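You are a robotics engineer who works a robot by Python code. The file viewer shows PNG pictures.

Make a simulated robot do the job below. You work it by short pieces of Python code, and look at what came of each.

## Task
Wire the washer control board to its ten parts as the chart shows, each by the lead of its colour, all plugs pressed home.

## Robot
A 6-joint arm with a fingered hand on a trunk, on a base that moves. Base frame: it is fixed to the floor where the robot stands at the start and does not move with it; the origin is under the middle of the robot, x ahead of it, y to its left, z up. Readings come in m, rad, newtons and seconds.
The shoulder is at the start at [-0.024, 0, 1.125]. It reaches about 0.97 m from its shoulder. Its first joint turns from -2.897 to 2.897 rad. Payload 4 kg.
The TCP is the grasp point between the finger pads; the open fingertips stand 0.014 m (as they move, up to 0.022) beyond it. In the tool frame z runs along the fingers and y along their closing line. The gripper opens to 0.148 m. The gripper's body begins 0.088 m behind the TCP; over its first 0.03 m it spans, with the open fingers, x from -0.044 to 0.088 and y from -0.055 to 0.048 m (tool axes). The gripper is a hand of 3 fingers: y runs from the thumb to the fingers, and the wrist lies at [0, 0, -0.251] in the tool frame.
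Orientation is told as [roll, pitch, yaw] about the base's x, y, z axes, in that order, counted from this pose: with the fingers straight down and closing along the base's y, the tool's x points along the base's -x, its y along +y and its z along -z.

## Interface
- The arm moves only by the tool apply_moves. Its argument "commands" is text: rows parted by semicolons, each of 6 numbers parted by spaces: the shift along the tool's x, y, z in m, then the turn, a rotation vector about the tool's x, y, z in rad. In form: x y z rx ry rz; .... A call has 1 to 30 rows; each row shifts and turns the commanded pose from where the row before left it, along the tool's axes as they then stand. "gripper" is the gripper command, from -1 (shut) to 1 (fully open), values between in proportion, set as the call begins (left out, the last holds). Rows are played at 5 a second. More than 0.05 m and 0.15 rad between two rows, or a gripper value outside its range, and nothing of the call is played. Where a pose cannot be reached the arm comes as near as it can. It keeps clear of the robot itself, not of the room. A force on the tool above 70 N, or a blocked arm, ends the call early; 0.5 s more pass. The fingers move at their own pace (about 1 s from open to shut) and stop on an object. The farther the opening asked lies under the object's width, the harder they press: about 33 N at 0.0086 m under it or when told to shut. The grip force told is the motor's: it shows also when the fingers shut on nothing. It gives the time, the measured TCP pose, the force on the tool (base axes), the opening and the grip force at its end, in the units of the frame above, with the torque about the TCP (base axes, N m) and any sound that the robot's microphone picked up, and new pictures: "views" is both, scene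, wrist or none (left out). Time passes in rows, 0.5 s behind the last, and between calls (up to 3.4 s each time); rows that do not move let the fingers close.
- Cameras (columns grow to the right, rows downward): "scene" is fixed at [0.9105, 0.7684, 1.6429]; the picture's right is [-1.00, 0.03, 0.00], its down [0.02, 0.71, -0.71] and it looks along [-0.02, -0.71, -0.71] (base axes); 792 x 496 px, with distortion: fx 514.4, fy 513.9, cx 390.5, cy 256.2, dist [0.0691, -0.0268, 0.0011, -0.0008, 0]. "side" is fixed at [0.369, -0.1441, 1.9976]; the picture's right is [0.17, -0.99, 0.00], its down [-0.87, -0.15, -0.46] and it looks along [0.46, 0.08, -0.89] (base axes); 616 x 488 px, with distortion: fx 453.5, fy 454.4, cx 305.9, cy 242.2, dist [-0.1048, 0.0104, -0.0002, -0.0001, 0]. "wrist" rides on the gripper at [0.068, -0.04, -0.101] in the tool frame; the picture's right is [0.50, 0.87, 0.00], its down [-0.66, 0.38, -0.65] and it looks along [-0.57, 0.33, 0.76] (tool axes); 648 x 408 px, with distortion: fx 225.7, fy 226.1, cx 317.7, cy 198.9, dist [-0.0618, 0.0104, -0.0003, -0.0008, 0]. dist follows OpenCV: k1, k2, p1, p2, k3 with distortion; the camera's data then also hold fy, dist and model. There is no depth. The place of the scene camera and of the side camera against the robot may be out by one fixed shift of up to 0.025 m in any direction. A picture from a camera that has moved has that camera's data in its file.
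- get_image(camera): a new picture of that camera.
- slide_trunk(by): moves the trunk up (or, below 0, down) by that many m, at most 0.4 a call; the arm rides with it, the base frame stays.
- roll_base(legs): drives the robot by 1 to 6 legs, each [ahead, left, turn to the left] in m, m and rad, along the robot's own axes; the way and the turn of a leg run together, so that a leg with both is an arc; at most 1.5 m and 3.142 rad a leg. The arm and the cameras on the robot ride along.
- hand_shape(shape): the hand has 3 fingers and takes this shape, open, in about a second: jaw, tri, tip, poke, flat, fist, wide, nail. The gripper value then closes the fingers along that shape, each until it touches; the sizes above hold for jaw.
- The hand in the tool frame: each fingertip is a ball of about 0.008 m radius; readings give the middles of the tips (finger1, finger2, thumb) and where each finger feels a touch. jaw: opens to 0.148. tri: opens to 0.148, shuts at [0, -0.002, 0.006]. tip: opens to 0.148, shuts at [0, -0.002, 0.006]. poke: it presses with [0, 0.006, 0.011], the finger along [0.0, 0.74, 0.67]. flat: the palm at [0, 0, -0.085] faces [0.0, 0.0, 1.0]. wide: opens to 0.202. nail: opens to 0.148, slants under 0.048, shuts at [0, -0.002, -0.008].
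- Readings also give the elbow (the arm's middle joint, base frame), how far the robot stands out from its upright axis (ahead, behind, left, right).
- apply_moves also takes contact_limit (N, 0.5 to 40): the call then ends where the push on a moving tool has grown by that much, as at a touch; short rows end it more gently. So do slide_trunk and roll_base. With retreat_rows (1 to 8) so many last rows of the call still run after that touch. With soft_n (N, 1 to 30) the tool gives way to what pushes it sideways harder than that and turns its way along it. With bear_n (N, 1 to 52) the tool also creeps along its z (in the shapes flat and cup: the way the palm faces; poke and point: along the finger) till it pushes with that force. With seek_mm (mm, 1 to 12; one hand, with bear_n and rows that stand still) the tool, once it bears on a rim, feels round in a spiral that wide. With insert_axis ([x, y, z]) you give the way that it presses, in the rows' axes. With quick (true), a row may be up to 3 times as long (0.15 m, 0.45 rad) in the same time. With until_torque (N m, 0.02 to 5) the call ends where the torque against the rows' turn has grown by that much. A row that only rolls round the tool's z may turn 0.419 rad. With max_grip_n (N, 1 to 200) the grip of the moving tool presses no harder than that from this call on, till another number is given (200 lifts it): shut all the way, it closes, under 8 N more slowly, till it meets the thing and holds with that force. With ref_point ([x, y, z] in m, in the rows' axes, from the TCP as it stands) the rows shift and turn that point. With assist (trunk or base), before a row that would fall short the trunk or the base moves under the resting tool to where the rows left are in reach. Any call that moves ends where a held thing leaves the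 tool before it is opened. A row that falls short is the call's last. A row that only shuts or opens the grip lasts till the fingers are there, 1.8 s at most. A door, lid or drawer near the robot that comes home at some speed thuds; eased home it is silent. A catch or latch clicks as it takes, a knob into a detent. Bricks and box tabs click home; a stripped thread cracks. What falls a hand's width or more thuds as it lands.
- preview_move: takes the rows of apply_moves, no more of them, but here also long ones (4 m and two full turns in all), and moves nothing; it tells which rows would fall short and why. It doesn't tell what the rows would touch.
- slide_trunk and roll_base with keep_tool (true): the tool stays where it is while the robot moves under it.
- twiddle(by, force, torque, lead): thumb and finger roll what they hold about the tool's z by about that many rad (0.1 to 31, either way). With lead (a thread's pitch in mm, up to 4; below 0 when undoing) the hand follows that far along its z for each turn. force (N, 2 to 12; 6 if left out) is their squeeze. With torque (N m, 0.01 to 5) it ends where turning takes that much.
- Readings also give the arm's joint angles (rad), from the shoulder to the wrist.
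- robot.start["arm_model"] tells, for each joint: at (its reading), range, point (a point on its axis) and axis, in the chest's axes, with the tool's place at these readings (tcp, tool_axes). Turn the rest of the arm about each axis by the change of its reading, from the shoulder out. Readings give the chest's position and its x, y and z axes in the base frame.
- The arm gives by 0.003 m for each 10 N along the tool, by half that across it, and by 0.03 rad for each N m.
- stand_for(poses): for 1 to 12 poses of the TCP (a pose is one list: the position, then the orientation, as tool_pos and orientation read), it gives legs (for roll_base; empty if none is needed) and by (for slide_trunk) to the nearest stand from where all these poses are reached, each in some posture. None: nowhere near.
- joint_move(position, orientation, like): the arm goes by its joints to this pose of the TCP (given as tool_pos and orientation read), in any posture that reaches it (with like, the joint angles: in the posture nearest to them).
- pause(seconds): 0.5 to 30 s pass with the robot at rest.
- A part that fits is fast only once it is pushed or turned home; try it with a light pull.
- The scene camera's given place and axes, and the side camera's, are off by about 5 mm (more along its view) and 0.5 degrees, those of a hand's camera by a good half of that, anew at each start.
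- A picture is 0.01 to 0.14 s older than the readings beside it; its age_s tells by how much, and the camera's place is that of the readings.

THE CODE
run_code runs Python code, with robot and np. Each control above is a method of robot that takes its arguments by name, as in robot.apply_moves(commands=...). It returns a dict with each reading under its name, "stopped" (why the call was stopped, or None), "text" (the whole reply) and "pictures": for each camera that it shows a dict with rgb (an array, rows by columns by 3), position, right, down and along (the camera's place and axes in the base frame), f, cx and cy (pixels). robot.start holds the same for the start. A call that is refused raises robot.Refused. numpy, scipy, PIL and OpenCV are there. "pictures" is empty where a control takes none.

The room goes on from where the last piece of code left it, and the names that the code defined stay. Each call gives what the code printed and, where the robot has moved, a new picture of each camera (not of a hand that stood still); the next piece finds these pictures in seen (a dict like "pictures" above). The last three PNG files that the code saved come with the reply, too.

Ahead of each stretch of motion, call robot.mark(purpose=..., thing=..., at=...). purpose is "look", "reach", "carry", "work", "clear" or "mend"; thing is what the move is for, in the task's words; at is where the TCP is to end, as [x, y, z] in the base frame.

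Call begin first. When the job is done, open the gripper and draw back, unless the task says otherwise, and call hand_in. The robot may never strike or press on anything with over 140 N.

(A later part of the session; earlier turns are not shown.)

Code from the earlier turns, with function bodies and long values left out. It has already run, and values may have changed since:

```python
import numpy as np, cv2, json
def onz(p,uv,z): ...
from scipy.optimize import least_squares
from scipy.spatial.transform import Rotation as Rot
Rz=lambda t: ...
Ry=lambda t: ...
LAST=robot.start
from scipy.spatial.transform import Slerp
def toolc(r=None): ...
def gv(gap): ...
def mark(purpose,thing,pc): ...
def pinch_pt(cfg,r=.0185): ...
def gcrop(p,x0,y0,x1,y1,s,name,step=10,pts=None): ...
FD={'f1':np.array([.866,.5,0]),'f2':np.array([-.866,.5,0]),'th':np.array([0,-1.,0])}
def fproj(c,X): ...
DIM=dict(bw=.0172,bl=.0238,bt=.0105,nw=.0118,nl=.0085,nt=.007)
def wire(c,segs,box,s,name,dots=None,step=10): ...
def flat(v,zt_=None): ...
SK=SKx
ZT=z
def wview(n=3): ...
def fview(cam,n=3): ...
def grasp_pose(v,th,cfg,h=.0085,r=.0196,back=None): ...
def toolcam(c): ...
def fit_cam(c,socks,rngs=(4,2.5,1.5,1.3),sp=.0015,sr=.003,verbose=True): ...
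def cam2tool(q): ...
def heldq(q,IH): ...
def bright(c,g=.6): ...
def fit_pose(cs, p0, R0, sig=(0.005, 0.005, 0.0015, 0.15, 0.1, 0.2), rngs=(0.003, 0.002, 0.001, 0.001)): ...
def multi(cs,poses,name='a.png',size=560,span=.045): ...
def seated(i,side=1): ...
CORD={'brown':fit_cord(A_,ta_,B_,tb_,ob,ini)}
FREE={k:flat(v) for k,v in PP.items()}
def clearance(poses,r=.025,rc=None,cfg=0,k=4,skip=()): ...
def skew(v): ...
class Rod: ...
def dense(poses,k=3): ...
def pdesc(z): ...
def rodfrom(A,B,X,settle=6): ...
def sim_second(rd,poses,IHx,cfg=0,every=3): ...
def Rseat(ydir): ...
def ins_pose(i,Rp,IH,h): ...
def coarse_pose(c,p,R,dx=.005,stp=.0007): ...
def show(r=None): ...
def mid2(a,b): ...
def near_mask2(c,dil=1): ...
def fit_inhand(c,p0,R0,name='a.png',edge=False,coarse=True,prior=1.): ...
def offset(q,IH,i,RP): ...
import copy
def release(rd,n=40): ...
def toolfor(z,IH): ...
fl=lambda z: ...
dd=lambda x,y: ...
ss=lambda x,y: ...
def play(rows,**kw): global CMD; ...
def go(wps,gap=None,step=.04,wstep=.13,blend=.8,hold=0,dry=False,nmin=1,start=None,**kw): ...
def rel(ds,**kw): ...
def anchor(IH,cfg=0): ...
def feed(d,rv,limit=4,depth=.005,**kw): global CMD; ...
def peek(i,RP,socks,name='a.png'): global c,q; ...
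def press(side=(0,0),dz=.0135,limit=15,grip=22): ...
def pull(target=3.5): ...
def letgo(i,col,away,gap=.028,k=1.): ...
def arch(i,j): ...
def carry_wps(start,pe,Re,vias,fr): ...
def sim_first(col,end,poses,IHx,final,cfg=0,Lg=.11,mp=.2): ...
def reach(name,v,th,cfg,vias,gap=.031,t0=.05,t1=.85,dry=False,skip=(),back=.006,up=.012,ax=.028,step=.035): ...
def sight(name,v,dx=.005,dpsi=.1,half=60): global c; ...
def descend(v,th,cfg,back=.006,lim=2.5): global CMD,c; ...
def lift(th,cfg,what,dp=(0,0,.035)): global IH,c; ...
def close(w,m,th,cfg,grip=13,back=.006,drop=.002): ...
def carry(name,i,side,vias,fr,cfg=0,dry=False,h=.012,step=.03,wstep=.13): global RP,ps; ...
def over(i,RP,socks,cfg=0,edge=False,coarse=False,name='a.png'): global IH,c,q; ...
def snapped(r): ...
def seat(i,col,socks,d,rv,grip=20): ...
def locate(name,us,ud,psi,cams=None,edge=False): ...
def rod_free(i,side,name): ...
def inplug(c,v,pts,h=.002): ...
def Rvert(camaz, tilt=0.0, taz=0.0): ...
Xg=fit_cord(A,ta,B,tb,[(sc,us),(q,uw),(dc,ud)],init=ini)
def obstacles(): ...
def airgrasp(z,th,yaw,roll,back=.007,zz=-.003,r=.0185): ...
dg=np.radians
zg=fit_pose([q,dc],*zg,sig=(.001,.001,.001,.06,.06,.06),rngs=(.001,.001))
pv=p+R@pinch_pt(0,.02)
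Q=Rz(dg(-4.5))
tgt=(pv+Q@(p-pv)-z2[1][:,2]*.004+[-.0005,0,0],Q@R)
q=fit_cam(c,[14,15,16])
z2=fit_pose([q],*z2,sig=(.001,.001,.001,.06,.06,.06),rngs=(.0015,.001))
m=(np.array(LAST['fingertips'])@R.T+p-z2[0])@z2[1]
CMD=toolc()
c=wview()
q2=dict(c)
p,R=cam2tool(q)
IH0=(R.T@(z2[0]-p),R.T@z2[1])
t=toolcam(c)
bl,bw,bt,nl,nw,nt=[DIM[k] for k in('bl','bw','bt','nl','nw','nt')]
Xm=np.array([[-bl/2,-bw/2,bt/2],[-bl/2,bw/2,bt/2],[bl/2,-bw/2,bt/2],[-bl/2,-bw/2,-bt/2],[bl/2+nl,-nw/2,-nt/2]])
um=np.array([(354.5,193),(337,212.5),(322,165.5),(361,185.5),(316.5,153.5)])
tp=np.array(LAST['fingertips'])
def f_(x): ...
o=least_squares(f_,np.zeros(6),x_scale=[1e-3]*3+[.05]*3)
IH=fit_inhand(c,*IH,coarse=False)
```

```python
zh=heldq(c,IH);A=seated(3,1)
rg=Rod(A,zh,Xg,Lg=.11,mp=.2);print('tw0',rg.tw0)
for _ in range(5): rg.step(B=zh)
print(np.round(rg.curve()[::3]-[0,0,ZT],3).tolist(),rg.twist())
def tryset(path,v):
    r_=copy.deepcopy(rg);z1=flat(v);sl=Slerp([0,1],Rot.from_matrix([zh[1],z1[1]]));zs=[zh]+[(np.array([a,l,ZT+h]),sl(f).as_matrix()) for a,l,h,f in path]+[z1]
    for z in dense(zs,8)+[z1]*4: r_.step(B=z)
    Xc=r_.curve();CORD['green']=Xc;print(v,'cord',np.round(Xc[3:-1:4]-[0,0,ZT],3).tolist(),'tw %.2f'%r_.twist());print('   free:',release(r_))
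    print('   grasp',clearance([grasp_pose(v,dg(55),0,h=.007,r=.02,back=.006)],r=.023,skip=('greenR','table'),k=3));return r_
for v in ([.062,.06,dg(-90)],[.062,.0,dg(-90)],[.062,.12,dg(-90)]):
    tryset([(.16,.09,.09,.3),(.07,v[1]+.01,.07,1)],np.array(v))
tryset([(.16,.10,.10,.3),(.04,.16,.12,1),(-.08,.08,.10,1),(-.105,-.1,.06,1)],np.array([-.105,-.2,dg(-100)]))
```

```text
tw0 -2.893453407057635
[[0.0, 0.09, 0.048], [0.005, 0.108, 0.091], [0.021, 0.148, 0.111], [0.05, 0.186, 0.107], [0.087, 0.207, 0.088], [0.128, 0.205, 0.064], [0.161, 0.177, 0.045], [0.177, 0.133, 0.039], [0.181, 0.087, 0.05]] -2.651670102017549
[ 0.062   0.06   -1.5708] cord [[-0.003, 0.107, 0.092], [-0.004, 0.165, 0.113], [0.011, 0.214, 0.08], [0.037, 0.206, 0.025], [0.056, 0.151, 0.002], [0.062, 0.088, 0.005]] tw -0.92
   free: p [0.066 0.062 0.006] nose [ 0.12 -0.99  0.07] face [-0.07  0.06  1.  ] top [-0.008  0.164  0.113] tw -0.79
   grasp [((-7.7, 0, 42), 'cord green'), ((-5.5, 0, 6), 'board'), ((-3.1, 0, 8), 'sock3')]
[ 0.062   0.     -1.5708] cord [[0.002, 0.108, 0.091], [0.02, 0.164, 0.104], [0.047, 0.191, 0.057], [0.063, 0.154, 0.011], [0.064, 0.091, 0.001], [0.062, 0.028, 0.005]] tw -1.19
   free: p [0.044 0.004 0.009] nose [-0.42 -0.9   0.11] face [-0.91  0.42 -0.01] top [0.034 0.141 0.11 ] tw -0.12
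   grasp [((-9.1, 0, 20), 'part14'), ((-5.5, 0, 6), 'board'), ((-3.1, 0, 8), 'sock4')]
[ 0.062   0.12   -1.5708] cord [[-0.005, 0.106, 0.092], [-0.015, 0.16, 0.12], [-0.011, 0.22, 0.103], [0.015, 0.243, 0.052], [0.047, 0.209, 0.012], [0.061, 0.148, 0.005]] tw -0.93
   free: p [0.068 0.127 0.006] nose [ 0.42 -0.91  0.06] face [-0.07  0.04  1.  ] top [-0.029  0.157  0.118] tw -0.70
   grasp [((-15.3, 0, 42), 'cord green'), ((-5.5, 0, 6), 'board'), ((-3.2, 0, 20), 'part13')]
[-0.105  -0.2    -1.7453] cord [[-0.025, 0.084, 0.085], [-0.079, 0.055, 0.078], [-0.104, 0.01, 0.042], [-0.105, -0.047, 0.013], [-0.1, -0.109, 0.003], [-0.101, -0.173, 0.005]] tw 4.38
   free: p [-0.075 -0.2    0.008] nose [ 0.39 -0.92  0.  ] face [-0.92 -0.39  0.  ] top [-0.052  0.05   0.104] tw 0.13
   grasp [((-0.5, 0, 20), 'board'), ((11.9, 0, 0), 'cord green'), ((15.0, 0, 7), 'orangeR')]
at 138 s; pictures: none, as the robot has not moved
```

```python
_obs=obstacles
def obstacles():
    O=_obs();O['button']=([.186,.15,ZT+.041],[.005,.005,.004]);return O
A=seated(3,-1)
rg=Rod(A,zg,Xg,Lg=.11,mp=.2);print('tw0',rg.tw0)
for _ in range(6): rg.step(B=zg)
for Lg,mp in((.11,.2),(.12,.15),(.13,.15),(.12,.1),(.14,.1),(.11,.08)):
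    r_=Rod(A,zg,Xg,Lg=Lg,mp=mp)
    for _ in range(6): r_.step(B=zg)
    for _ in range(40): r_.step()
    Xr=r_.curve();print(Lg,mp,pdesc(r_.B()),np.round(Xr[[6,12,18]]-[0,0,ZT],3).tolist())
print('seen',pdesc(zg),np.round(Xg[[8,16,24]]-[0,0,ZT],3).tolist())
```

```text
tw0 0.2433454067991008
0.11 0.2 p [0.2   0.072 0.046] nose [ 0.24 -0.95  0.18] face [0.82 0.3  0.49] [[0.021, 0.148, 0.111], [0.086, 0.205, 0.083], [0.16, 0.17, 0.043]]
0.12 0.15 p [0.201 0.072 0.047] nose [ 0.25 -0.95  0.2 ] face [0.75 0.32 0.58] [[0.022, 0.145, 0.114], [0.088, 0.202, 0.089], [0.161, 0.17, 0.045]]
0.13 0.15 p [0.217 0.074 0.01 ] nose [ 0.23 -0.88 -0.42] face [ 0.16 -0.39  0.9 ] [[0.031, 0.127, 0.125], [0.11, 0.174, 0.122], [0.18, 0.157, 0.065]]
0.12 0.1 p [0.202 0.072 0.048] nose [ 0.25 -0.95  0.2 ] face [0.7  0.32 0.64] [[0.022, 0.145, 0.114], [0.089, 0.202, 0.089], [0.162, 0.17, 0.045]]
0.14 0.1 p [ 0.285  0.058 -0.047] nose [ 0.56 -0.06 -0.82] face [-0.2  -0.98 -0.06] [[0.057, 0.084, 0.116], [0.148, 0.073, 0.1], [0.221, 0.065, 0.038]]
0.11 0.08 p [0.208 0.078 0.011] nose [ 0.33 -0.88 -0.33] face [ 0.4  -0.19  0.9 ] [[0.023, 0.138, 0.12], [0.094, 0.193, 0.107], [0.165, 0.166, 0.054]]
seen p [0.186 0.072 0.063] nose [ 0.02 -0.93  0.37] face [-0.03  0.37  0.93] [[0.033, 0.134, 0.115], [0.092, 0.201, 0.091], [0.164, 0.174, 0.048]]
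at 138 s; pictures: none, as the robot has not moved
```

```python
def pz(a,l,h,yaw,pit): return np.array([a,l,ZT+h]),Rz(dg(-90+yaw))@Ry(dg(-pit))
def toolof(z): R=z[1]@IH[1].T;return z[0]-R@IH[0],R
print(pdesc(zh))
zs=[pz(.168,.086,.086,8,8),pz(.135,.09,.084,10,3),pz(.138,.093,.058,12,12)]
wps=[toolof(z) for z in zs];CMD=toolc();ps=go(wps,dry=True,step=.012,wstep=.1)
FREE.pop('greenR',None);CORD.pop('green',None)
r_=copy.deepcopy(rg)
for _ in range(4): r_.step(B=zh)
for p,R in ps:
    for _ in range(2): r_.step(B=(p+R@IH[0],R@IH[1]))
    Xr=r_.curve();j=np.argmin(np.abs(Xr[14:,1]-.15))+14;print(np.round(Xr[j]-[0,0,ZT],3),clearance([(p,R)],r=.0165,rc=.008,k=3))
print(np.round(r_.curve()[::3]-[0,0,ZT],3).tolist());print(release(r_))
```

```text
p [0.182 0.078 0.057] nose [ 0.12 -0.81  0.57] face [-0.05  0.57  0.82]
11 rows margin 0.56 reach 0.684 jump 0.09
[0.173 0.147 0.039] [((-1.2, 0, 0), 'part14'), ((1.2, 0, 20), 'postR'), ((1.3, 0, 0), 'sock14')]
[0.169 0.149 0.041] [((3.9, 0, 0), 'sock14'), ((4.0, 0, 20), 'postR'), ((4.2, 0, 0), 'part14')]
[0.168 0.15  0.044] [((6.6, 0, 20), 'postR'), ((8.2, 0, 0), 'sock14'), ((9.9, 0, 0), 'part14')]
[0.157 0.154 0.058] [((9.3, 0, 20), 'postR'), ((9.7, 0, 21), 'chart'), ((13.2, 0, 0), 'sock14')]
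[0.159 0.143 0.071] [((9.8, 0, 20), 'chart'), ((12.7, 0, 20), 'postR'), ((18.2, 0, 0), 'sock14')]
[0.151 0.145 0.076] [((16.7, 0, 20), 'chart'), ((20.6, 0, 20), 'postR'), ((20.8, 0, 0), 'sock14')]
[0.14  0.146 0.077] [((21.5, 0, 0), 'sock14'), ((23.4, 0, 0), 'part14'), ((28.3, 0, 20), 'chart')]
[0.13  0.148 0.076] [((22.1, 0, 0), 'part14'), ((23.1, 0, 24), 'sock14'), ((38.6, 0, 20), 'chart')]
[0.126 0.149 0.067] [((16.1, 0, 0), 'part14'), ((17.4, 0, 24), 'sock14'), ((37.5, 0, 16), 'sock13')]
[0.126 0.15  0.052] [((9.2, 0, 0), 'part14'), ((10.5, 0, 24), 'sock14'), ((25.4, 0, 17), 'sock13')]
[0.126 0.15  0.045] [((7.7, 0, 0), 'part14'), ((8.4, 0, 24), 'sock14'), ((19.4, 0, 18), 'sock13')]
[[0.0, 0.09, 0.048], [-0.003, 0.109, 0.091], [-0.005, 0.153, 0.108], [0.006, 0.198, 0.1], [0.035, 0.227, 0.076], [0.074, 0.225, 0.051], [0.108, 0.193, 0.04], [0.126, 0.15, 0.045], [0.136, 0.104, 0.055]]
p [0.145 0.101 0.015] nose [ 0.15 -0.82 -0.56] face [ 0.92 -0.09  0.38] top [0.02  0.178 0.14 ] tw -0.13
at 138 s; pictures: none, as the robot has not moved
```

```python
_obs2=obstacles
def obstacles():
    O=_obs2();O['part14']=([SK[14,0],SK[14,1],ZT+.027],[.043,.026,.027]);return O
class Pin(Rod):
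    def free_rot(s,p,loc,n=25):
        # hold one point of the plug, let it turn; returns the force that the plug puts on its support (in metres of cord weight)
        R=s.B()[1];out=None
        def cost(w):
            Q=R@Rot.from_rotvec(w).as_matrix();r2=copy.deepcopy(s)
            for _ in range(3): r2.step(B=(p-Q@loc,Q))
            F=3e3*(r2.B()[0]-(p-Q@loc));M=20*r2.EI/r2.ds*Rot.from_matrix(r2.B()[1]@Q.T).as_rotvec()+np.cross(-Q@loc,F);return r2,F,M
        w=np.zeros(3)
        for k in range(n):
            r2,F,M=cost(w);w=w+np.clip(R.T@M*12,-.05,.05)
        return r2,F,M
for a_ in(.135,.15,.165):
    zs=[pz(.168,.086,.086,8,8),pz(.13,.09,.084,10,3),pz(a_-.003,.091,.054,12,15)];r_=copy.deepcopy(rg);r_.__class__=Pin
    for z in dense([zg,zh]+zs,8)+[zs[-1]]*3: r_.step(B=z)
    loc=np.array([.015,0,0]);r2,F,M=r_.free_rot(zs[-1][0]+zs[-1][1]@loc,loc);Xr=r2.curve()
    print(a_,pdesc(r2.B()),'F',np.round(F,3),'M',np.round(M,4),np.round(Xr[[6,12,15,18,21]]-[0,0,ZT],3).tolist())
```

```text
0.135 p [0.133 0.091 0.054] nose [ 0.13 -0.95  0.28] face [0.61 0.3  0.73] F [ 0.082  0.004 -0.251] M [-0.0003  0.0014 -0.0003] [[-0.006, 0.151, 0.111], [0.033, 0.225, 0.082], [0.071, 0.223, 0.055], [0.104, 0.192, 0.04], [0.123, 0.148, 0.041]]
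0.15 p [0.148 0.091 0.053] nose [ 0.15 -0.95  0.29] face [0.53 0.32 0.78] F [ 0.084 -0.    -0.251] M [-0.0002  0.0012 -0.0003] [[-0.001, 0.151, 0.111], [0.043, 0.224, 0.081], [0.082, 0.221, 0.055], [0.115, 0.191, 0.04], [0.136, 0.148, 0.04]]
0.165 p [0.161 0.091 0.055] nose [ 0.25 -0.95  0.17] face [0.47 0.27 0.84] F [ 0.066  0.024 -0.216] M [-0.0003  0.001  -0.0002] [[-0.0, 0.15, 0.113], [0.047, 0.222, 0.087], [0.087, 0.219, 0.063], [0.122, 0.19, 0.05], [0.144, 0.148, 0.048]]
at 138 s; pictures: none, as the robot has not moved
```

```python
_obs3=obstacles
def obstacles():
    O=_obs3();O['part12']=([SK[12,0],SK[12,1],ZT+.017],[.029,.029,.017]);return O
print(O:={k:(np.round(v[0],3).tolist(),np.round(v[1],3).tolist()) for k,v in obstacles().items() if k in('board','part13','part14','part15','sock3')})
res_=[]
for th in(50,55):
  for l_ in np.arange(-.02,.2,.006):
    for a_ in np.arange(.06,.085,.002):
      for yaw in(-10,-5,0,5,10):
        v=np.array([a_,l_,dg(-90+yaw)]);cl=clearance([grasp_pose(v,dg(th),0,h=.007,r=.0195,back=.006)],r=.0205,skip=('table','cord brown'),k=3);res_.append((cl[0][0][0],th,round(a_,3),round(l_,3),yaw,cl))
for th in(50,55):
    for x in sorted([x for x in res_ if x[1]==th],key=lambda x:-x[0])[:7]: print(x)
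O=obstacles();segs=[]
for nm in('board','sock3','part14','part13'):
    c_,h=map(np.array,O[nm]);cs_=[c_+h*np.array([i,j,k]) for i in(-1,1) for j in(-1,1) for k in(-1,1)]
    segs+=[(cs_[i],cs_[j],(255,0,0)) for i in range(8) for j in range(i) if bin(i^j).count('1')==1]
wire(fview('scene'),segs,(290,230,400,355),8,'a.png')
```

```text
{'board': ([-0.012, 0.0, 0.866], [0.035, 0.31, 0.006]), 'sock3': ([0.0, 0.09, 0.877], [0.014, 0.017, 0.008]), 'part13': ([0.153, 0.15, 0.879], [0.042, 0.018, 0.019]), 'part14': ([0.153, 0.05, 0.887], [0.043, 0.026, 0.027]), 'part15': ([0.153, -0.05, 0.899], [0.04, 0.03, 0.039])}
(3.6, 50, np.float64(0.064), np.float64(0.154), -10, [((3.6, 0, 22), 'part12'), ((4.1, 0, 6), 'board'), ((4.8, 0, 17), 'part13')])
(3.5, 50, np.float64(0.068), np.float64(0.154), -5, [((3.5, 0, 22), 'part12'), ((3.9, 0, 8), 'board'), ((4.3, 0, 8), 'sock1')])
(2.7, 50, np.float64(0.08), np.float64(0.154), 10, [((2.7, 0, 14), 'part13'), ((2.7, 0, 20), 'part12'), ((3.3, 0, 8), 'sock1')])
(2.4, 50, np.float64(0.062), np.float64(0.058), -10, [((2.4, 0, 6), 'board'), ((3.1, 0, 17), 'part14'), ((3.2, 0, 22), 'part13')])
(2.4, 50, np.float64(0.062), np.float64(0.148), -10, [((2.4, 0, 6), 'board'), ((3.2, 0, 17), 'part13'), ((3.3, 0, 8), 'sock1')])
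(2.4, 50, np.float64(0.062), np.float64(0.154), -10, [((2.4, 0, 6), 'board'), ((3.3, 0, 8), 'sock1'), ((5.0, 0, 22), 'part12')])
(2.4, 50, np.float64(0.062), np.float64(0.16), -10, [((2.4, 0, 6), 'board'), ((3.3, 0, 8), 'sock1'), ((3.3, 0, 21), 'part12')])
(1.0, 55, np.float64(0.064), np.float64(0.148), -10, [((1.0, 0, 8), 'board'), ((1.5, 0, 17), 'part13'), ((2.4, 0, 22), 'part12')])
(0.4, 55, np.float64(0.068), np.float64(0.148), -5, [((0.4, 0, 8), 'board'), ((1.5, 0, 22), 'part12'), ((2.0, 0, 17), 'part13')])
(0.4, 55, np.float64(0.068), np.float64(0.154), -5, [((0.4, 0, 8), 'board'), ((0.5, 0, 22), 'part12'), ((4.5, 0, 8), 'sock1')])
(0.4, 55, np.float64(0.082), np.float64(0.154), 10, [((0.4, 0, 20), 'part12'), ((0.7, 0, 8), 'board'), ((1.1, 0, 14), 'part13')])
(-0.1, 55, np.float64(0.062), np.float64(0.148), -10, [((-0.1, 0, 8), 'board'), ((3.3, 0, 17), 'part13'), ((3.6, 0, 8), 'sock1')])
(-0.1, 55, np.float64(0.072), np.float64(0.148), 0, [((-0.1, 0, 8), 'board'), ((1.4, 0, 16), 'part13'), ((2.6, 0, 22), 'part12')])
(-0.1, 55, np.float64(0.062), np.float64(0.154), -10, [((-0.1, 0, 8), 'board'), ((1.1, 0, 22), 'part12'), ((3.6, 0, 8), 'sock1')])
at 138 s; pictures: a.png
```

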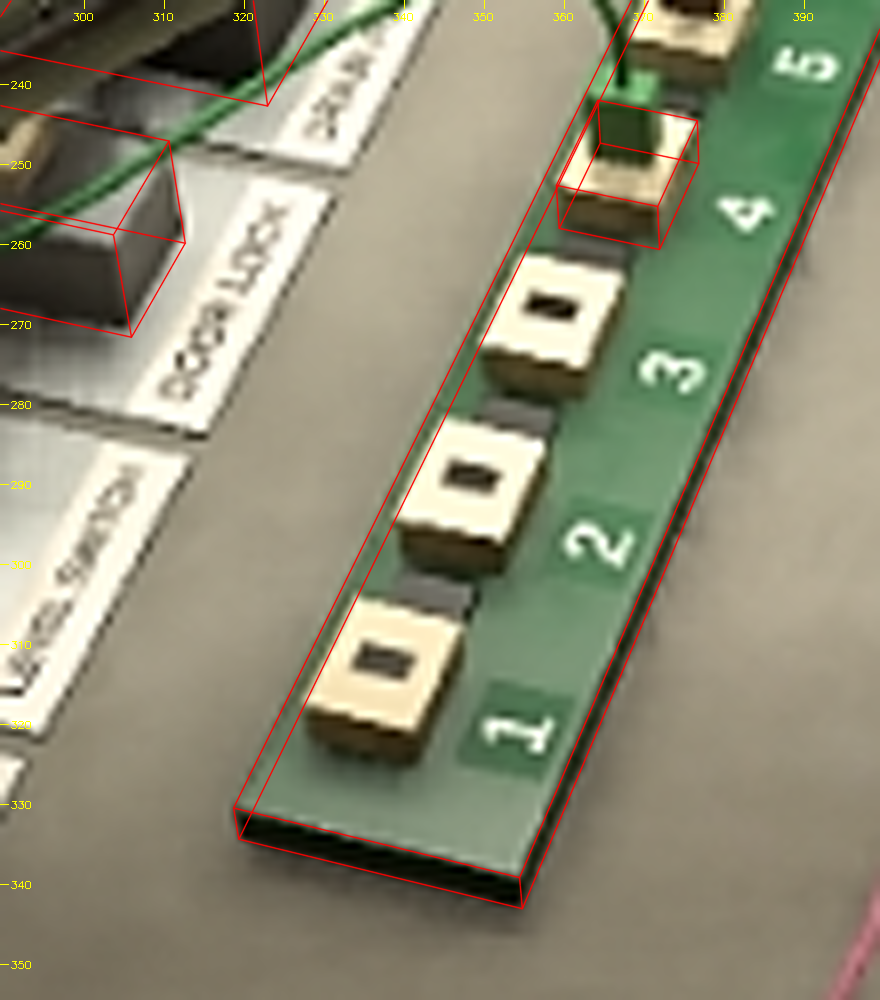

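```python
CMD=toolc();mark('mend','green plug, new grip',CMD[0])
r=rel([[0,0,.0005],[-.0005,.003,.001],[0,0,0]],gripper=gv(.029))
c=wview();q=fit_cam(c,[14,15,16]);q2=dict(q);q2['rgb']=bright(q,.65);dc=fview('side');multi([q2,dc],[(z2[0]+[-.003,.006,-.002],z2[1])],size=600,span=.04)
```

```text
t 140.3 tcp [0.1855 0.0767 0.9307] F [ 1.7 -0.3  6.9] gap 0.0309 grip 0.0 |  | 
    tips [[0.0213, 0.0098, 0.0055], [-0.0203, 0.0125, 0.0053], [0.0, -0.0224, 0.0066]] touch [[0.0247, 0.017, 0.0098], [-0.0543, 0.025, -0.039], None]
    off command mm [ 2.2 -1.4  0.6]
cam fit mm [0.1659 0.9918 0.4316] rot [0.0045 0.0002 0.0004] n 66 rms 0.81
at 140 s; pictures: scene, wrist, side, a.png
```

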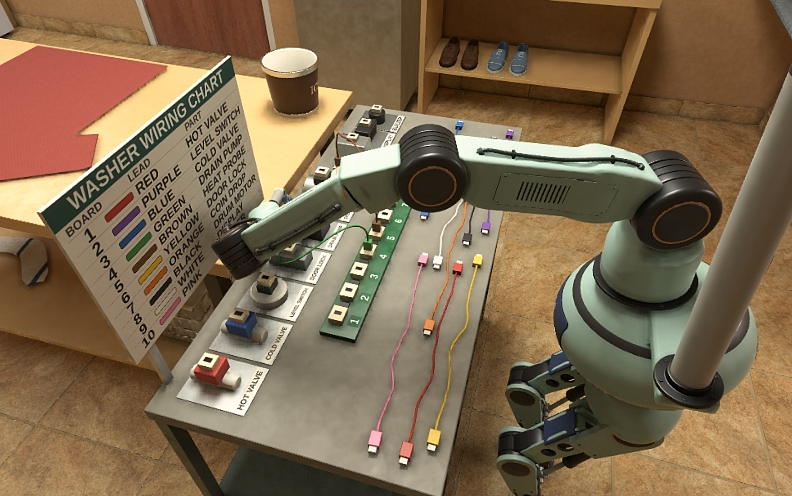

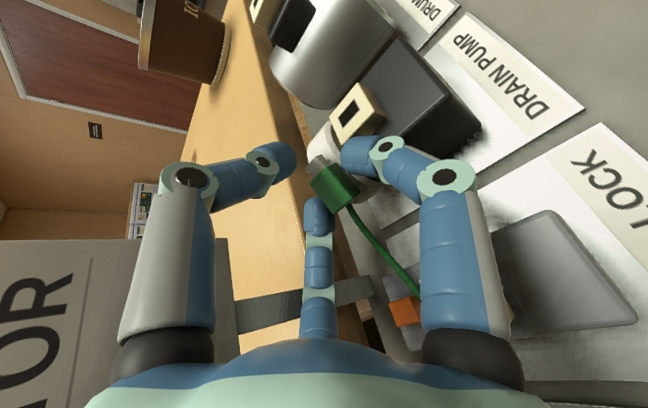

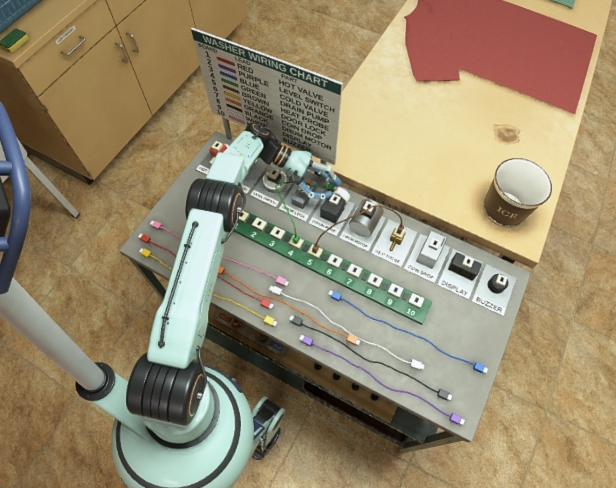

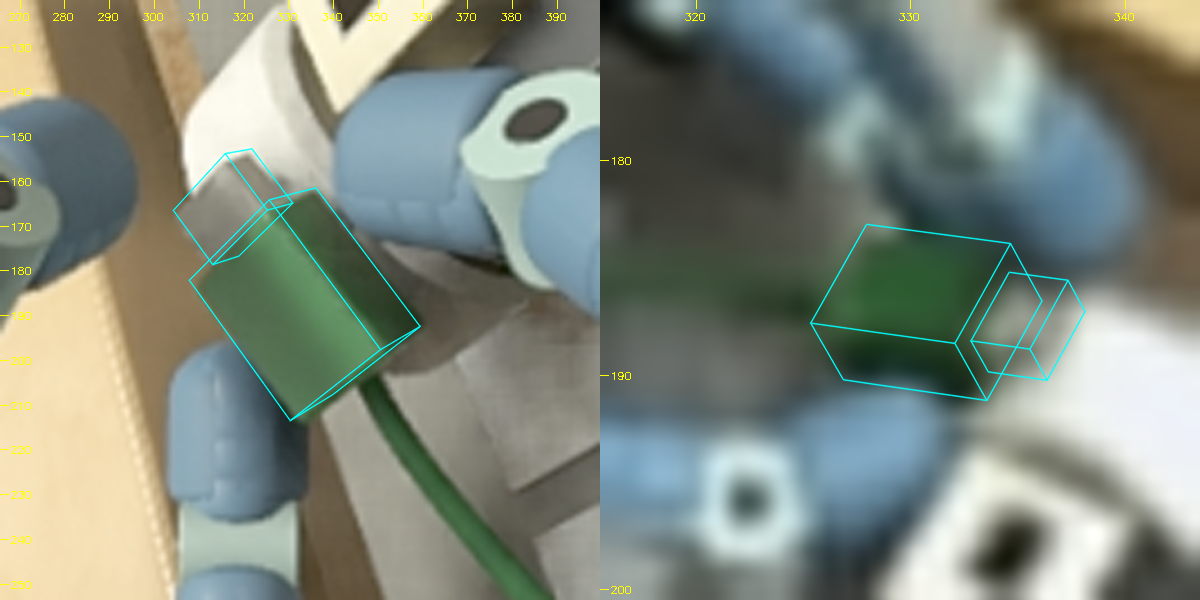

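```python
z3=fit_pose([q,dc],z2[0]+[-.003,.006,-.002],z2[1],sig=(.0015,.0015,.0015,.06,.06,.06),rngs=(.0015,.001));FREE['greenR']=z3
p,R=cam2tool(q);print('touch',np.round(np.array(LAST['touch'][:2])@R.T+p-[0,0,ZT],4));print(np.round((np.array(LAST['fingertips'])@R.T+p-z3[0])@z3[1]*1e3,1).tolist(),clearance([(p,R)],r=.0235,k=3,skip=('greenR',)))
CORD['green']=Xg
for th in(44,48):
  for yaw in(6,10,14):
    for roll in(-10,-5,0):
        pg,Rg=airgrasp(z3,dg(th),dg(yaw),dg(roll),back=.006,zz=-.001,r=.0185);m=((np.array([FD[f]*.0185+[0,0,.006] for f in('f1','f2')])@Rg.T+pg)-z3[0])@z3[1]
        print(th,yaw,roll,np.round(-Rg[:,2],2),clearance([(pg,Rg)],r=.0215,k=4,skip=('greenR',)),np.round(m[:,[0,2]]*1e3,1).tolist())
```

```text
pose [0.1857 0.0779 0.0581] nose dir [ 0.0423 -0.9007  0.4324] psi -1.524 width dir [0.998  0.0583 0.0238] rms 0.80
touch [[0.1598 0.0733 0.0529]
 [0.2296 0.134  0.0648]]
[[3.2, -22.5, 2.5], [-4.1, 18.5, 1.4], [26.0, 1.5, 22.3]] [((-4.0, 0, 0), 'part14'), ((-2.7, 0, 20), 'postR'), ((4.6, 0, 0), 'sock14')]
44 6 -10 [-0.04  0.94  0.34] [((-15.6, 0, 47), 'chart'), ((-7.5, 0, 20), 'postR'), ((-2.2, 0, 0), 'part14'), ((6.5, 0, 8), 'sock13')] [[-4.5, 1.1], [-7.5, -3.1]]
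44 6 -5 [-0.1   0.93  0.35] [((-5.7, 0, 20), 'postR'), ((-3.1, 0, 0), 'part14'), ((-1.1, 0, 40), 'chart'), ((5.5, 0, 8), 'sock13')] [[-4.5, -0.3], [-7.5, -1.7]]
44 6 0 [-0.16  0.92  0.35] [((-3.8, 0, 0), 'part14'), ((-3.5, 0, 20), 'postR'), ((2.5, 0, 36), 'cord green'), ((3.8, 0, 9), 'sock13')] [[-4.5, -1.7], [-7.5, -0.3]]
44 10 -10 [-0.1   0.93  0.34] [((-3.7, 0, 0), 'part14'), ((-3.6, 0, 20), 'postR'), ((-2.6, 0, 40), 'chart'), ((3.8, 0, 36), 'cord green')] [[-3.5, 0.6], [-8.5, -2.6]]
44 10 -5 [-0.16  0.92  0.35] [((-4.5, 0, 0), 'part14'), ((-1.5, 0, 20), 'postR'), ((0.5, 0, 36), 'cord green'), ((5.6, 0, 40), 'chart')] [[-3.5, -0.8], [-8.5, -1.2]]
44 10 0 [-0.22  0.91  0.35] [((-5.2, 0, 0), 'part14'), ((-2.3, 0, 36), 'cord green'), ((1.0, 0, 20), 'postR'), ((6.3, 0, 9), 'sock13')] [[-3.5, -2.2], [-8.5, 0.2]]
44 14 -10 [-0.17  0.93  0.34] [((-5.1, 0, 0), 'part14'), ((-1.6, 0, 36), 'cord green'), ((0.8, 0, 20), 'postR'), ((4.2, 0, 40), 'chart')] [[-2.5, 0.1], [-9.5, -2.1]]
44 14 -5 [-0.23  0.91  0.35] [((-5.9, 0, 0), 'part14'), ((-3.5, 0, 36), 'cord green'), ((3.1, 0, 20), 'postR'), ((7.6, 0, 0), 'sock14')] [[-2.5, -1.3], [-9.5, -0.7]]
44 14 0 [-0.29  0.89  0.35] [((-6.6, 0, 0), 'part14'), ((-5.0, 0, 36), 'cord green'), ((5.6, 0, 20), 'postR'), ((6.9, 0, 0), 'sock14')] [[-2.5, -2.7], [-9.5, 0.7]]
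48 6 -10 [-0.05  0.96  0.28] [((-12.9, 0, 47), 'chart'), ((-7.0, 0, 20), 'postR'), ((-2.4, 0, 0), 'part14'), ((3.8, 0, 8), 'sock13')] [[-4.5, 1.1], [-7.5, -3.1]]
48 6 -5 [-0.1   0.95  0.28] [((-5.5, 0, 20), 'postR'), ((-3.3, 0, 0), 'part14'), ((0.6, 0, 40), 'chart'), ((1.8, 0, 36), 'cord green')] [[-4.5, -0.3], [-7.5, -1.7]]
48 6 0 [-0.16  0.95  0.28] [((-4.0, 0, 0), 'part14'), ((-3.6, 0, 20), 'postR'), ((-1.7, 0, 36), 'cord green'), ((-0.1, 0, 9), 'sock13')] [[-4.5, -1.7], [-7.5, -0.3]]
48 10 -10 [-0.11  0.95  0.28] [((-3.8, 0, 0), 'part14'), ((-3.2, 0, 20), 'postR'), ((-1.1, 0, 36), 'cord green'), ((1.2, 0, 40), 'chart')] [[-3.5, 0.6], [-8.5, -2.6]]
48 10 -5 [-0.17  0.94  0.28] [((-4.7, 0, 0), 'part14'), ((-4.5, 0, 36), 'cord green'), ((-1.3, 0, 20), 'postR'), ((3.7, 0, 9), 'sock13')] [[-3.5, -0.8], [-8.5, -1.2]]
48 10 0 [-0.23  0.93  0.28] [((-8.2, 0, 36), 'cord green'), ((-5.4, 0, 0), 'part14'), ((0.9, 0, 20), 'postR'), ((3.1, 0, 9), 'sock13')] [[-3.5, -2.2], [-8.5, 0.2]]
48 14 -10 [-0.18  0.94  0.28] [((-7.6, 0, 36), 'cord green'), ((-5.2, 0, 0), 'part14'), ((1.2, 0, 20), 'postR'), ((7.2, 0, 9), 'sock13')] [[-2.5, 0.1], [-9.5, -2.1]]
48 14 -5 [-0.24  0.93  0.28] [((-10.5, 0, 36), 'cord green'), ((-6.1, 0, 0), 'part14'), ((3.2, 0, 20), 'postR'), ((6.8, 0, 9), 'sock13')] [[-2.5, -1.3], [-9.5, -0.7]]
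48 14 0 [-0.29  0.91  0.28] [((-11.9, 0, 36), 'cord green'), ((-6.8, 0, 0), 'part14'), ((5.5, 0, 20), 'postR'), ((6.7, 0, 0), 'sock14')] [[-2.5, -2.7], [-9.5, 0.7]]
at 140 s; pictures: none, as the robot has not moved
```

```python
sc=fview('scene')
for z in(0,.002): print([np.round(onz(sc,u,ZT+z)[:2],4).tolist() for u in[(332,253),(314.5,284),(333.5,250),(348,224)]])
print([np.round(onz(q,u,ZT+.001)[:2],4).tolist() for u in[(578,100),(484,4),(597,117)]])
q2=dict(q);gcrop(q,480,60,648,200,6,'a.png',step=20)
zh=z3
for v in ([.060,.058,dg(-100)],[.058,.055,dg(-103)],[.062,.154,dg(-100)]):
    tryset([(.16,.10,.09,.3),(.07,v[1]+.02,.07,1)],np.array(v))
    for th in(48,52): print('   ',th,clearance([grasp_pose(np.array(v),dg(th),0,h=.007,r=.0195,back=.006)],r=.0205,skip=('table','greenR'),k=5))
```

```text
[[0.0792, 0.1008], [0.0806, 0.1953], [0.0795, 0.0911], [0.0785, 0.0014]]
[[0.0783, 0.1026], [0.0797, 0.1969], [0.0786, 0.093], [0.0776, 0.0035]]
[[0.0771, 0.0926], [0.0708, 0.0109], [0.0773, 0.1037]]
[ 0.06    0.058  -1.7453] cord [[0.003, 0.108, 0.091], [0.018, 0.164, 0.113], [0.048, 0.21, 0.086], [0.078, 0.202, 0.033], [0.081, 0.147, 0.005], [0.066, 0.085, 0.005]] tw 1.82
   free: p [0.079 0.055 0.009] nose [-0.2  -0.97  0.13] face [ 0.98 -0.2  -0.05] top [0.012 0.15  0.111] tw 0.05
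   grasp [((-6.1, 0, 42), 'cord green'), ((-3.1, 0, 23), 'part13'), ((-2.0, 0, 6), 'board')]
    48 [((1.3, 0, 42), 'cord green'), ((1.4, 0, 5), 'board'), ((4.4, 0, 8), 'sock3'), ((4.8, 0, 17), 'part14'), ((5.2, 0, 22), 'part13')]
    52 [((-4.2, 0, 42), 'cord green'), ((0.2, 0, 6), 'board'), ((0.9, 0, 23), 'part13'), ((4.9, 0, 17), 'part14'), ((5.2, 0, 8), 'sock3')]
[ 0.058   0.055  -1.7977] cord [[0.004, 0.108, 0.092], [0.022, 0.163, 0.113], [0.054, 0.207, 0.086], [0.083, 0.198, 0.033], [0.083, 0.143, 0.005], [0.065, 0.082, 0.005]] tw 1.77
   free: p [0.076 0.051 0.009] nose [-0.23 -0.96  0.13] face [ 0.97 -0.24 -0.04] top [0.015 0.149 0.111] tw 0.02
   grasp [((-6.0, 0, 42), 'cord green'), ((-1.6, 0, 6), 'board'), ((-0.9, 0, 23), 'part13')]
    48 [((1.2, 0, 5), 'board'), ((1.4, 0, 42), 'cord green'), ((1.7, 0, 18), 'part14'), ((4.5, 0, 8), 'sock3'), ((9.2, 0, 23), 'part13')]
    52 [((-4.1, 0, 42), 'cord green'), ((0.4, 0, 6), 'board'), ((2.1, 0, 18), 'part14'), ((3.3, 0, 23), 'part13'), ((5.4, 0, 8), 'sock3')]
[ 0.062   0.154  -1.7453] cord [[-0.005, 0.109, 0.09], [-0.018, 0.167, 0.11], [-0.018, 0.228, 0.094], [0.011, 0.264, 0.053], [0.053, 0.242, 0.015], [0.066, 0.181, 0.006]] tw 1.93
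   free: p [0.099 0.171 0.006] nose [ 0.78 -0.62  0.04] face [ 0.06  0.02 -1.  ] top [-0.046  0.151  0.112] tw -0.90
   grasp [((-0.7, 0, 8), 'board'), ((0.6, 0, 22), 'part12'), ((2.5, 0, 8), 'sock1')]
    48 [((3.0, 0, 6), 'board'), ((3.3, 0, 8), 'sock1'), ((6.1, 0, 17), 'part13'), ((6.9, 0, 22), 'part12'), ((9.9, 0, 12), 'cord green')]
    52 [((1.8, 0, 6), 'board'), ((3.2, 0, 22), 'part12'), ((3.4, 0, 8), 'sock1'), ((6.4, 0, 17), 'part13'), ((9.9, 0, 12), 'cord green')]
at 140 s; pictures: a.png
```

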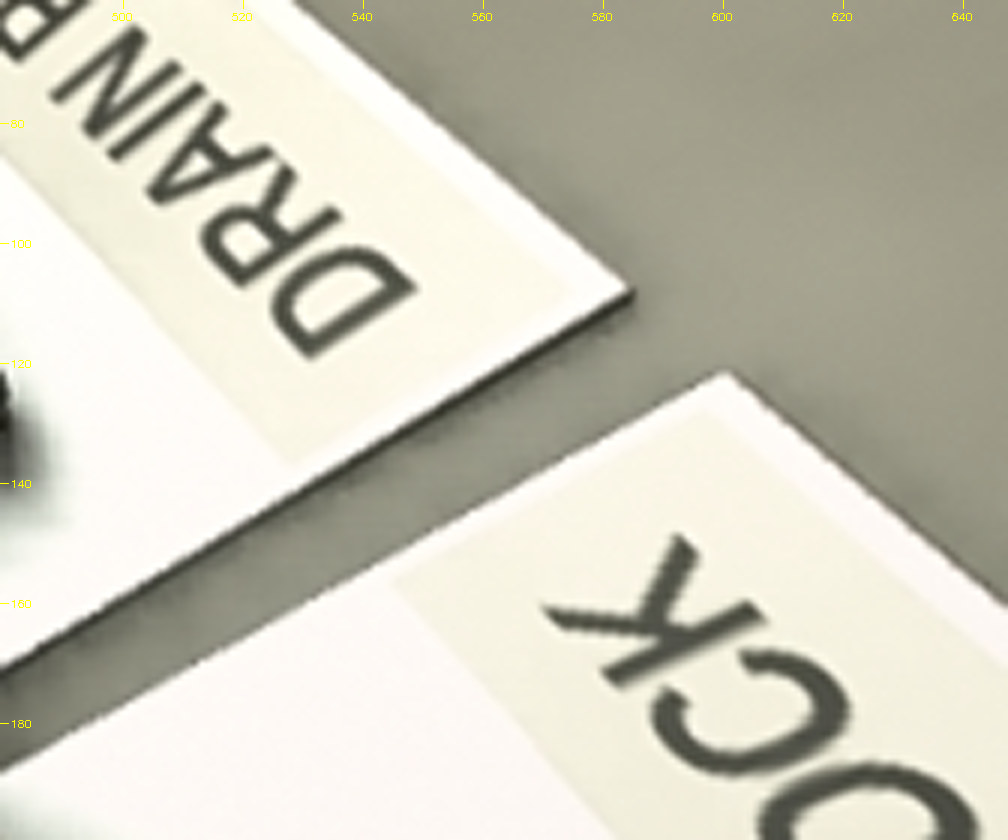

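```python
CORD['green']=Xg;res_=[]
for th in(43,45):
  for yaw in(10,12,14,16):
    for roll in(-12,-8,-4,0):
      for back in(.006,.007,.008):
        for zz in(0,.001,.002):
          pg,Rg=airgrasp(z3,dg(th),dg(yaw),dg(roll),back=back,zz=zz,r=.0185);m=((np.array([FD[f]*.0185+[0,0,.006] for f in('f1','f2')])@Rg.T+pg)-z3[0])@z3[1]
          cl={nm:v[0] for v,nm in clearance([(pg,Rg)],r=.021,k=12,skip=('greenR',))}
          sc_=min(cl['part14']+2,cl['postR'],cl['chart']-2,(m[1,0]+.0115)*1e3,(.004-m[:,2].max())*1e3,cl['cord green']+4)
          res_.append((round(sc_,1),th,yaw,roll,back,zz,cl['part14'],cl['postR'],cl['chart'],cl['cord green'],np.round(m[:,[0,2]]*1e3,1).tolist()))
for x in sorted(res_,key=lambda x:-x[0])[:10]: print(x)
```

```text
(0.5, 43, 10, -4, 0.008, 0.002, -1.5, 0.5, 7.2, 3.5, [[-5.5, 1.9], [-10.5, 2.1]])
(np.float64(0.5), 43, 12, -8, 0.008, 0.002, -1.3, 0.8, 3.8, 3.5, [[-5.0, 2.8], [-11.0, 1.2]])
(0.5, 45, 10, -4, 0.008, 0.002, -1.5, 0.5, 7.8, 0.7, [[-5.5, 1.9], [-10.5, 2.1]])
(np.float64(0.5), 45, 12, -8, 0.008, 0.002, -1.3, 1.0, 4.6, 0.5, [[-5.0, 2.8], [-11.0, 1.2]])
(0.1, 43, 12, -8, 0.007, 0.002, -1.9, 0.4, 3.8, 3.7, [[-4.0, 2.8], [-10.0, 1.2]])
(0.1, 43, 12, -8, 0.008, 0.001, -1.9, 0.6, 3.8, 2.7, [[-5.0, 1.8], [-11.0, 0.2]])
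(0.1, 43, 16, -12, 0.007, 0.002, -1.9, 3.2, 4.0, 1.0, [[-3.0, 3.4], [-11.0, 0.6]])
(0.0, 43, 10, -4, 0.008, 0.001, -2.0, 0.2, 7.2, 2.8, [[-5.5, 0.9], [-10.5, 1.1]])
(np.float64(0.0), 43, 14, -8, 0.008, 0.002, -1.9, 3.1, 7.2, 1.0, [[-4.5, 2.5], [-11.5, 1.5]])
(0.0, 45, 10, -4, 0.008, 0.001, -2.0, 0.3, 7.8, -0.1, [[-5.5, 0.9], [-10.5, 1.1]])
at 140 s; pictures: none, as the robot has not moved
```

```python
def truecmd(q):
    p,R=cam2tool(q);pm,Rm=toolc();return CMD[0]+(p-pm),R@Rm.T@CMD[1]
CMD=truecmd(q)
pg,Rg=airgrasp(z3,dg(44),dg(14),dg(-6),back=.0072,zz=.001,r=.0185)
r=go([((CMD[0]+pg)/2+[-.001,0,.002],Slerp([0,1],Rot.from_matrix([CMD[1],Rg]))(.5).as_matrix()),(pg,Rg)],gap=.026,step=.004,wstep=.05,hold=2)
def look_air(z):
    global c,q
    c=wview();q=fit_cam(c,[14,15,16]);z=fit_pose([q,fview('side')],*z,sig=(.0015,.0015,.0015,.06,.06,.06),rngs=(.002,.0015,.001));p,R=cam2tool(q)
    m=(np.array(LAST['fingertips'])@R.T+p-z[0])@z[1];print(np.round(m*1e3,1).tolist(),'theta %.0f'%np.degrees(np.arcsin(R[:,2]@z[1][:,0])));q2=dict(q);q2['rgb']=bright(q,.65);multi([q2],[z],size=700,span=.04);return z,m
z4,m=look_air(z3)
```

```text
6 rows margin 0.53 reach 0.686 jump 0.04
t 142.0 tcp [0.1874 0.0825 0.925 ] F [-2.8  0.4  6.4] gap 0.0262 grip 0.1 |  | 
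    tips [[0.0204, 0.0058, 0.0057], [-0.019, 0.0114, 0.0057], [0.0003, -0.0215, 0.0063]] touch [[0.0208, 0.0131, 0.0088], None, None]
    off command mm [ 2.  -4.9 -1.4]
cam fit mm [-0.3711  2.2078  1.6478] rot [-0.0009 -0.0009  0.001 ] n 49 rms 0.61
pose [0.1871 0.0794 0.0575] nose dir [ 0.0207 -0.8794  0.4757] psi -1.547 width dir [0.998  0.0466 0.0428] rms 0.81
[[2.4, -20.7, 4.9], [-11.3, 16.5, 0.9], [17.5, 3.9, 22.6]] theta 41
at 142 s; pictures: scene, wrist, side, a.png
```

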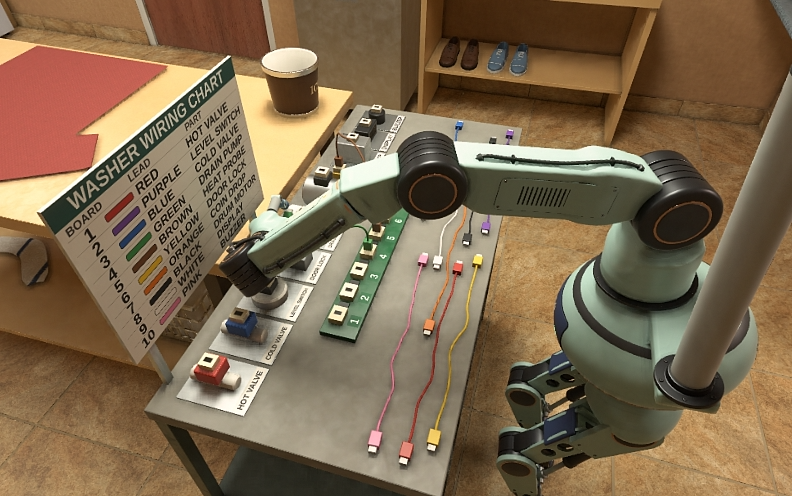

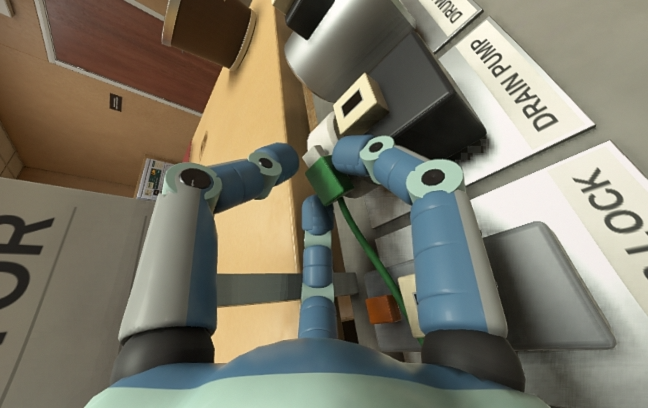

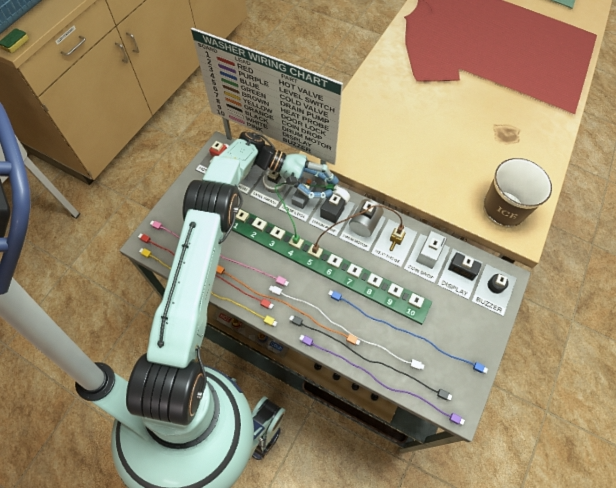

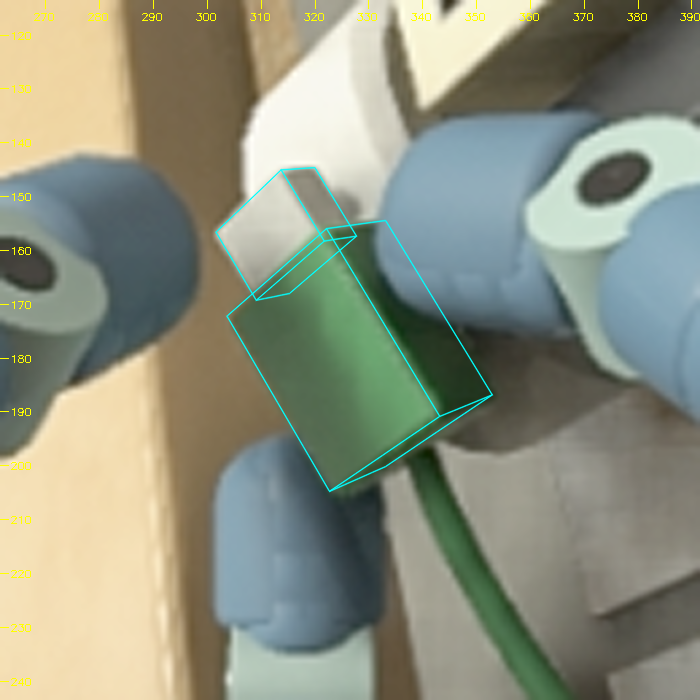

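```python
def tipsn(P,r): return np.array([FD[f]*r+[0,0,.006] for f in('f1','f2','th')])@P[1].T+P[0]
pc_,Rc_=cam2tool(q);print('cmd',CMD[0],'cam',pc_,'meas',toolc()[0],Rot.from_matrix(Rc_@CMD[1].T).as_rotvec())
print(np.round(tipsn(CMD,.0215)-[0,0,ZT],4),np.round((tipsn(CMD,.0215)-z4[0])@z4[1]*1e3,1));print(np.round(np.array(LAST['fingertips'])@Rc_.T+pc_-[0,0,ZT],4),np.round(np.array(LAST['touch'][0])@Rc_.T+pc_-[0,0,ZT],4))
for da,dl,dz,yaw in((-.007,0,0,-8),(-.008,.001,-.001,-7),(-.009,0,-.001,-9)):
    p,R=CMD;pv=p+R@pinch_pt(0,.0215);Q=Rz(dg(yaw));tgt=(pv+Q@(p-pv)+[da,dl,dz],Q@R)
    print(np.round(tipsn(tgt,.0215)[:2]-[0,0,ZT],4).tolist(),np.round((tipsn(tgt,.0215)-z4[0])@z4[1]*1e3,1).tolist(),clearance([tgt],r=.0215,k=5,skip=('greenR',)))
```

```text
cmd [0.1854 0.0874 0.9264] cam [0.1856 0.0873 0.9275] meas [0.1874 0.0825 0.925 ] [-0.0121  0.0048  0.0043]
[[0.1671 0.0806 0.0558]
 [0.203  0.09   0.0532]
 [0.19   0.075  0.0846]] [[ -2.3 -20.    0.3]
 [-11.1  16.2   0.3]
 [ 16.8   3.8  21.6]]
[[0.1662 0.0786 0.062 ]
 [0.2033 0.0905 0.0537]
 [0.19   0.0749 0.0859]] [0.1654 0.0779 0.0541]
[[0.1596, 0.0831, 0.0558], [0.1965, 0.0875, 0.0532]] [[-4.7, -27.3, 1.9], [-9.0, 9.6, -0.5], [17.1, -4.7, 21.9]] [((-1.0, 0, 0), 'part14'), ((1.2, 0, 20), 'postR'), ((3.3, 0, 36), 'cord green'), ((4.4, 0, 40), 'chart'), ((8.4, 0, 8), 'sock13')]
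[[0.1587, 0.0838, 0.0548], [0.1955, 0.0888, 0.0522]] [[-5.8, -28.3, 1.4], [-10.7, 8.5, -0.7], [15.7, -5.5, 21.5]] [((-0.4, 0, 0), 'part14'), ((1.0, 0, 36), 'cord green'), ((3.4, 0, 20), 'postR'), ((7.1, 0, 40), 'chart'), ((8.8, 0, 8), 'sock13')]
[[0.1576, 0.0835, 0.0548], [0.1946, 0.0872, 0.0522]] [[-5.5, -29.4, 1.3], [-9.3, 7.5, -1.4], [16.6, -6.9, 21.1]] [((-0.7, 0, 0), 'part14'), ((2.2, 0, 20), 'postR'), ((2.6, 0, 36), 'cord green'), ((2.6, 0, 47), 'chart'), ((8.1, 0, 8), 'sock13')]
at 142 s; pictures: none, as the robot has not moved
```

```python
p,R=CMD;pv=p+R@pinch_pt(0,.0215)
def mv(da,dl,dz,yaw): Q=Rz(dg(yaw));return(pv+Q@(p-pv)+[da,dl,dz],Q@R)
r=go([mv(-.0005,.003,.003,-5),mv(-.003,.0015,0,-8),mv(-.008,.0008,-.0005,-8)],gap=.026,step=.003,wstep=.06,hold=2)
z4,m=look_air((z4[0]+[-.005,0,0],Rz(.08)@z4[1]))
```

```text
8 rows margin 0.38 reach 0.709 jump 0.12
t 144.1 tcp [0.1801 0.0877 0.9225] F [ 1.   5.1 -1.7] gap 0.0263 grip 0.0 |  | 
    tips [[0.0141, 0.0162, 0.005], [-0.0181, 0.0096, 0.0054], [0.0003, -0.0215, 0.0063]] touch [[0.0158, 0.0114, 0.0147], None, None]
    off command mm [ 2.4 -0.4 -3.4]
cam fit mm [-0.0538  3.5416  0.5674] rot [-0.0044  0.0008 -0.0024] n 76 rms 0.80
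pose [0.1804 0.0815 0.0583] nose dir [ 0.0002 -0.9038  0.428 ] psi -1.571 width dir [0.999  0.0191 0.0398] rms 0.82
[[-13.5, -17.7, -4.9], [-12.9, 15.1, -2.3], [12.0, 1.1, 19.8]] theta 44
at 144 s; pictures: scene, wrist, side, a.png
```

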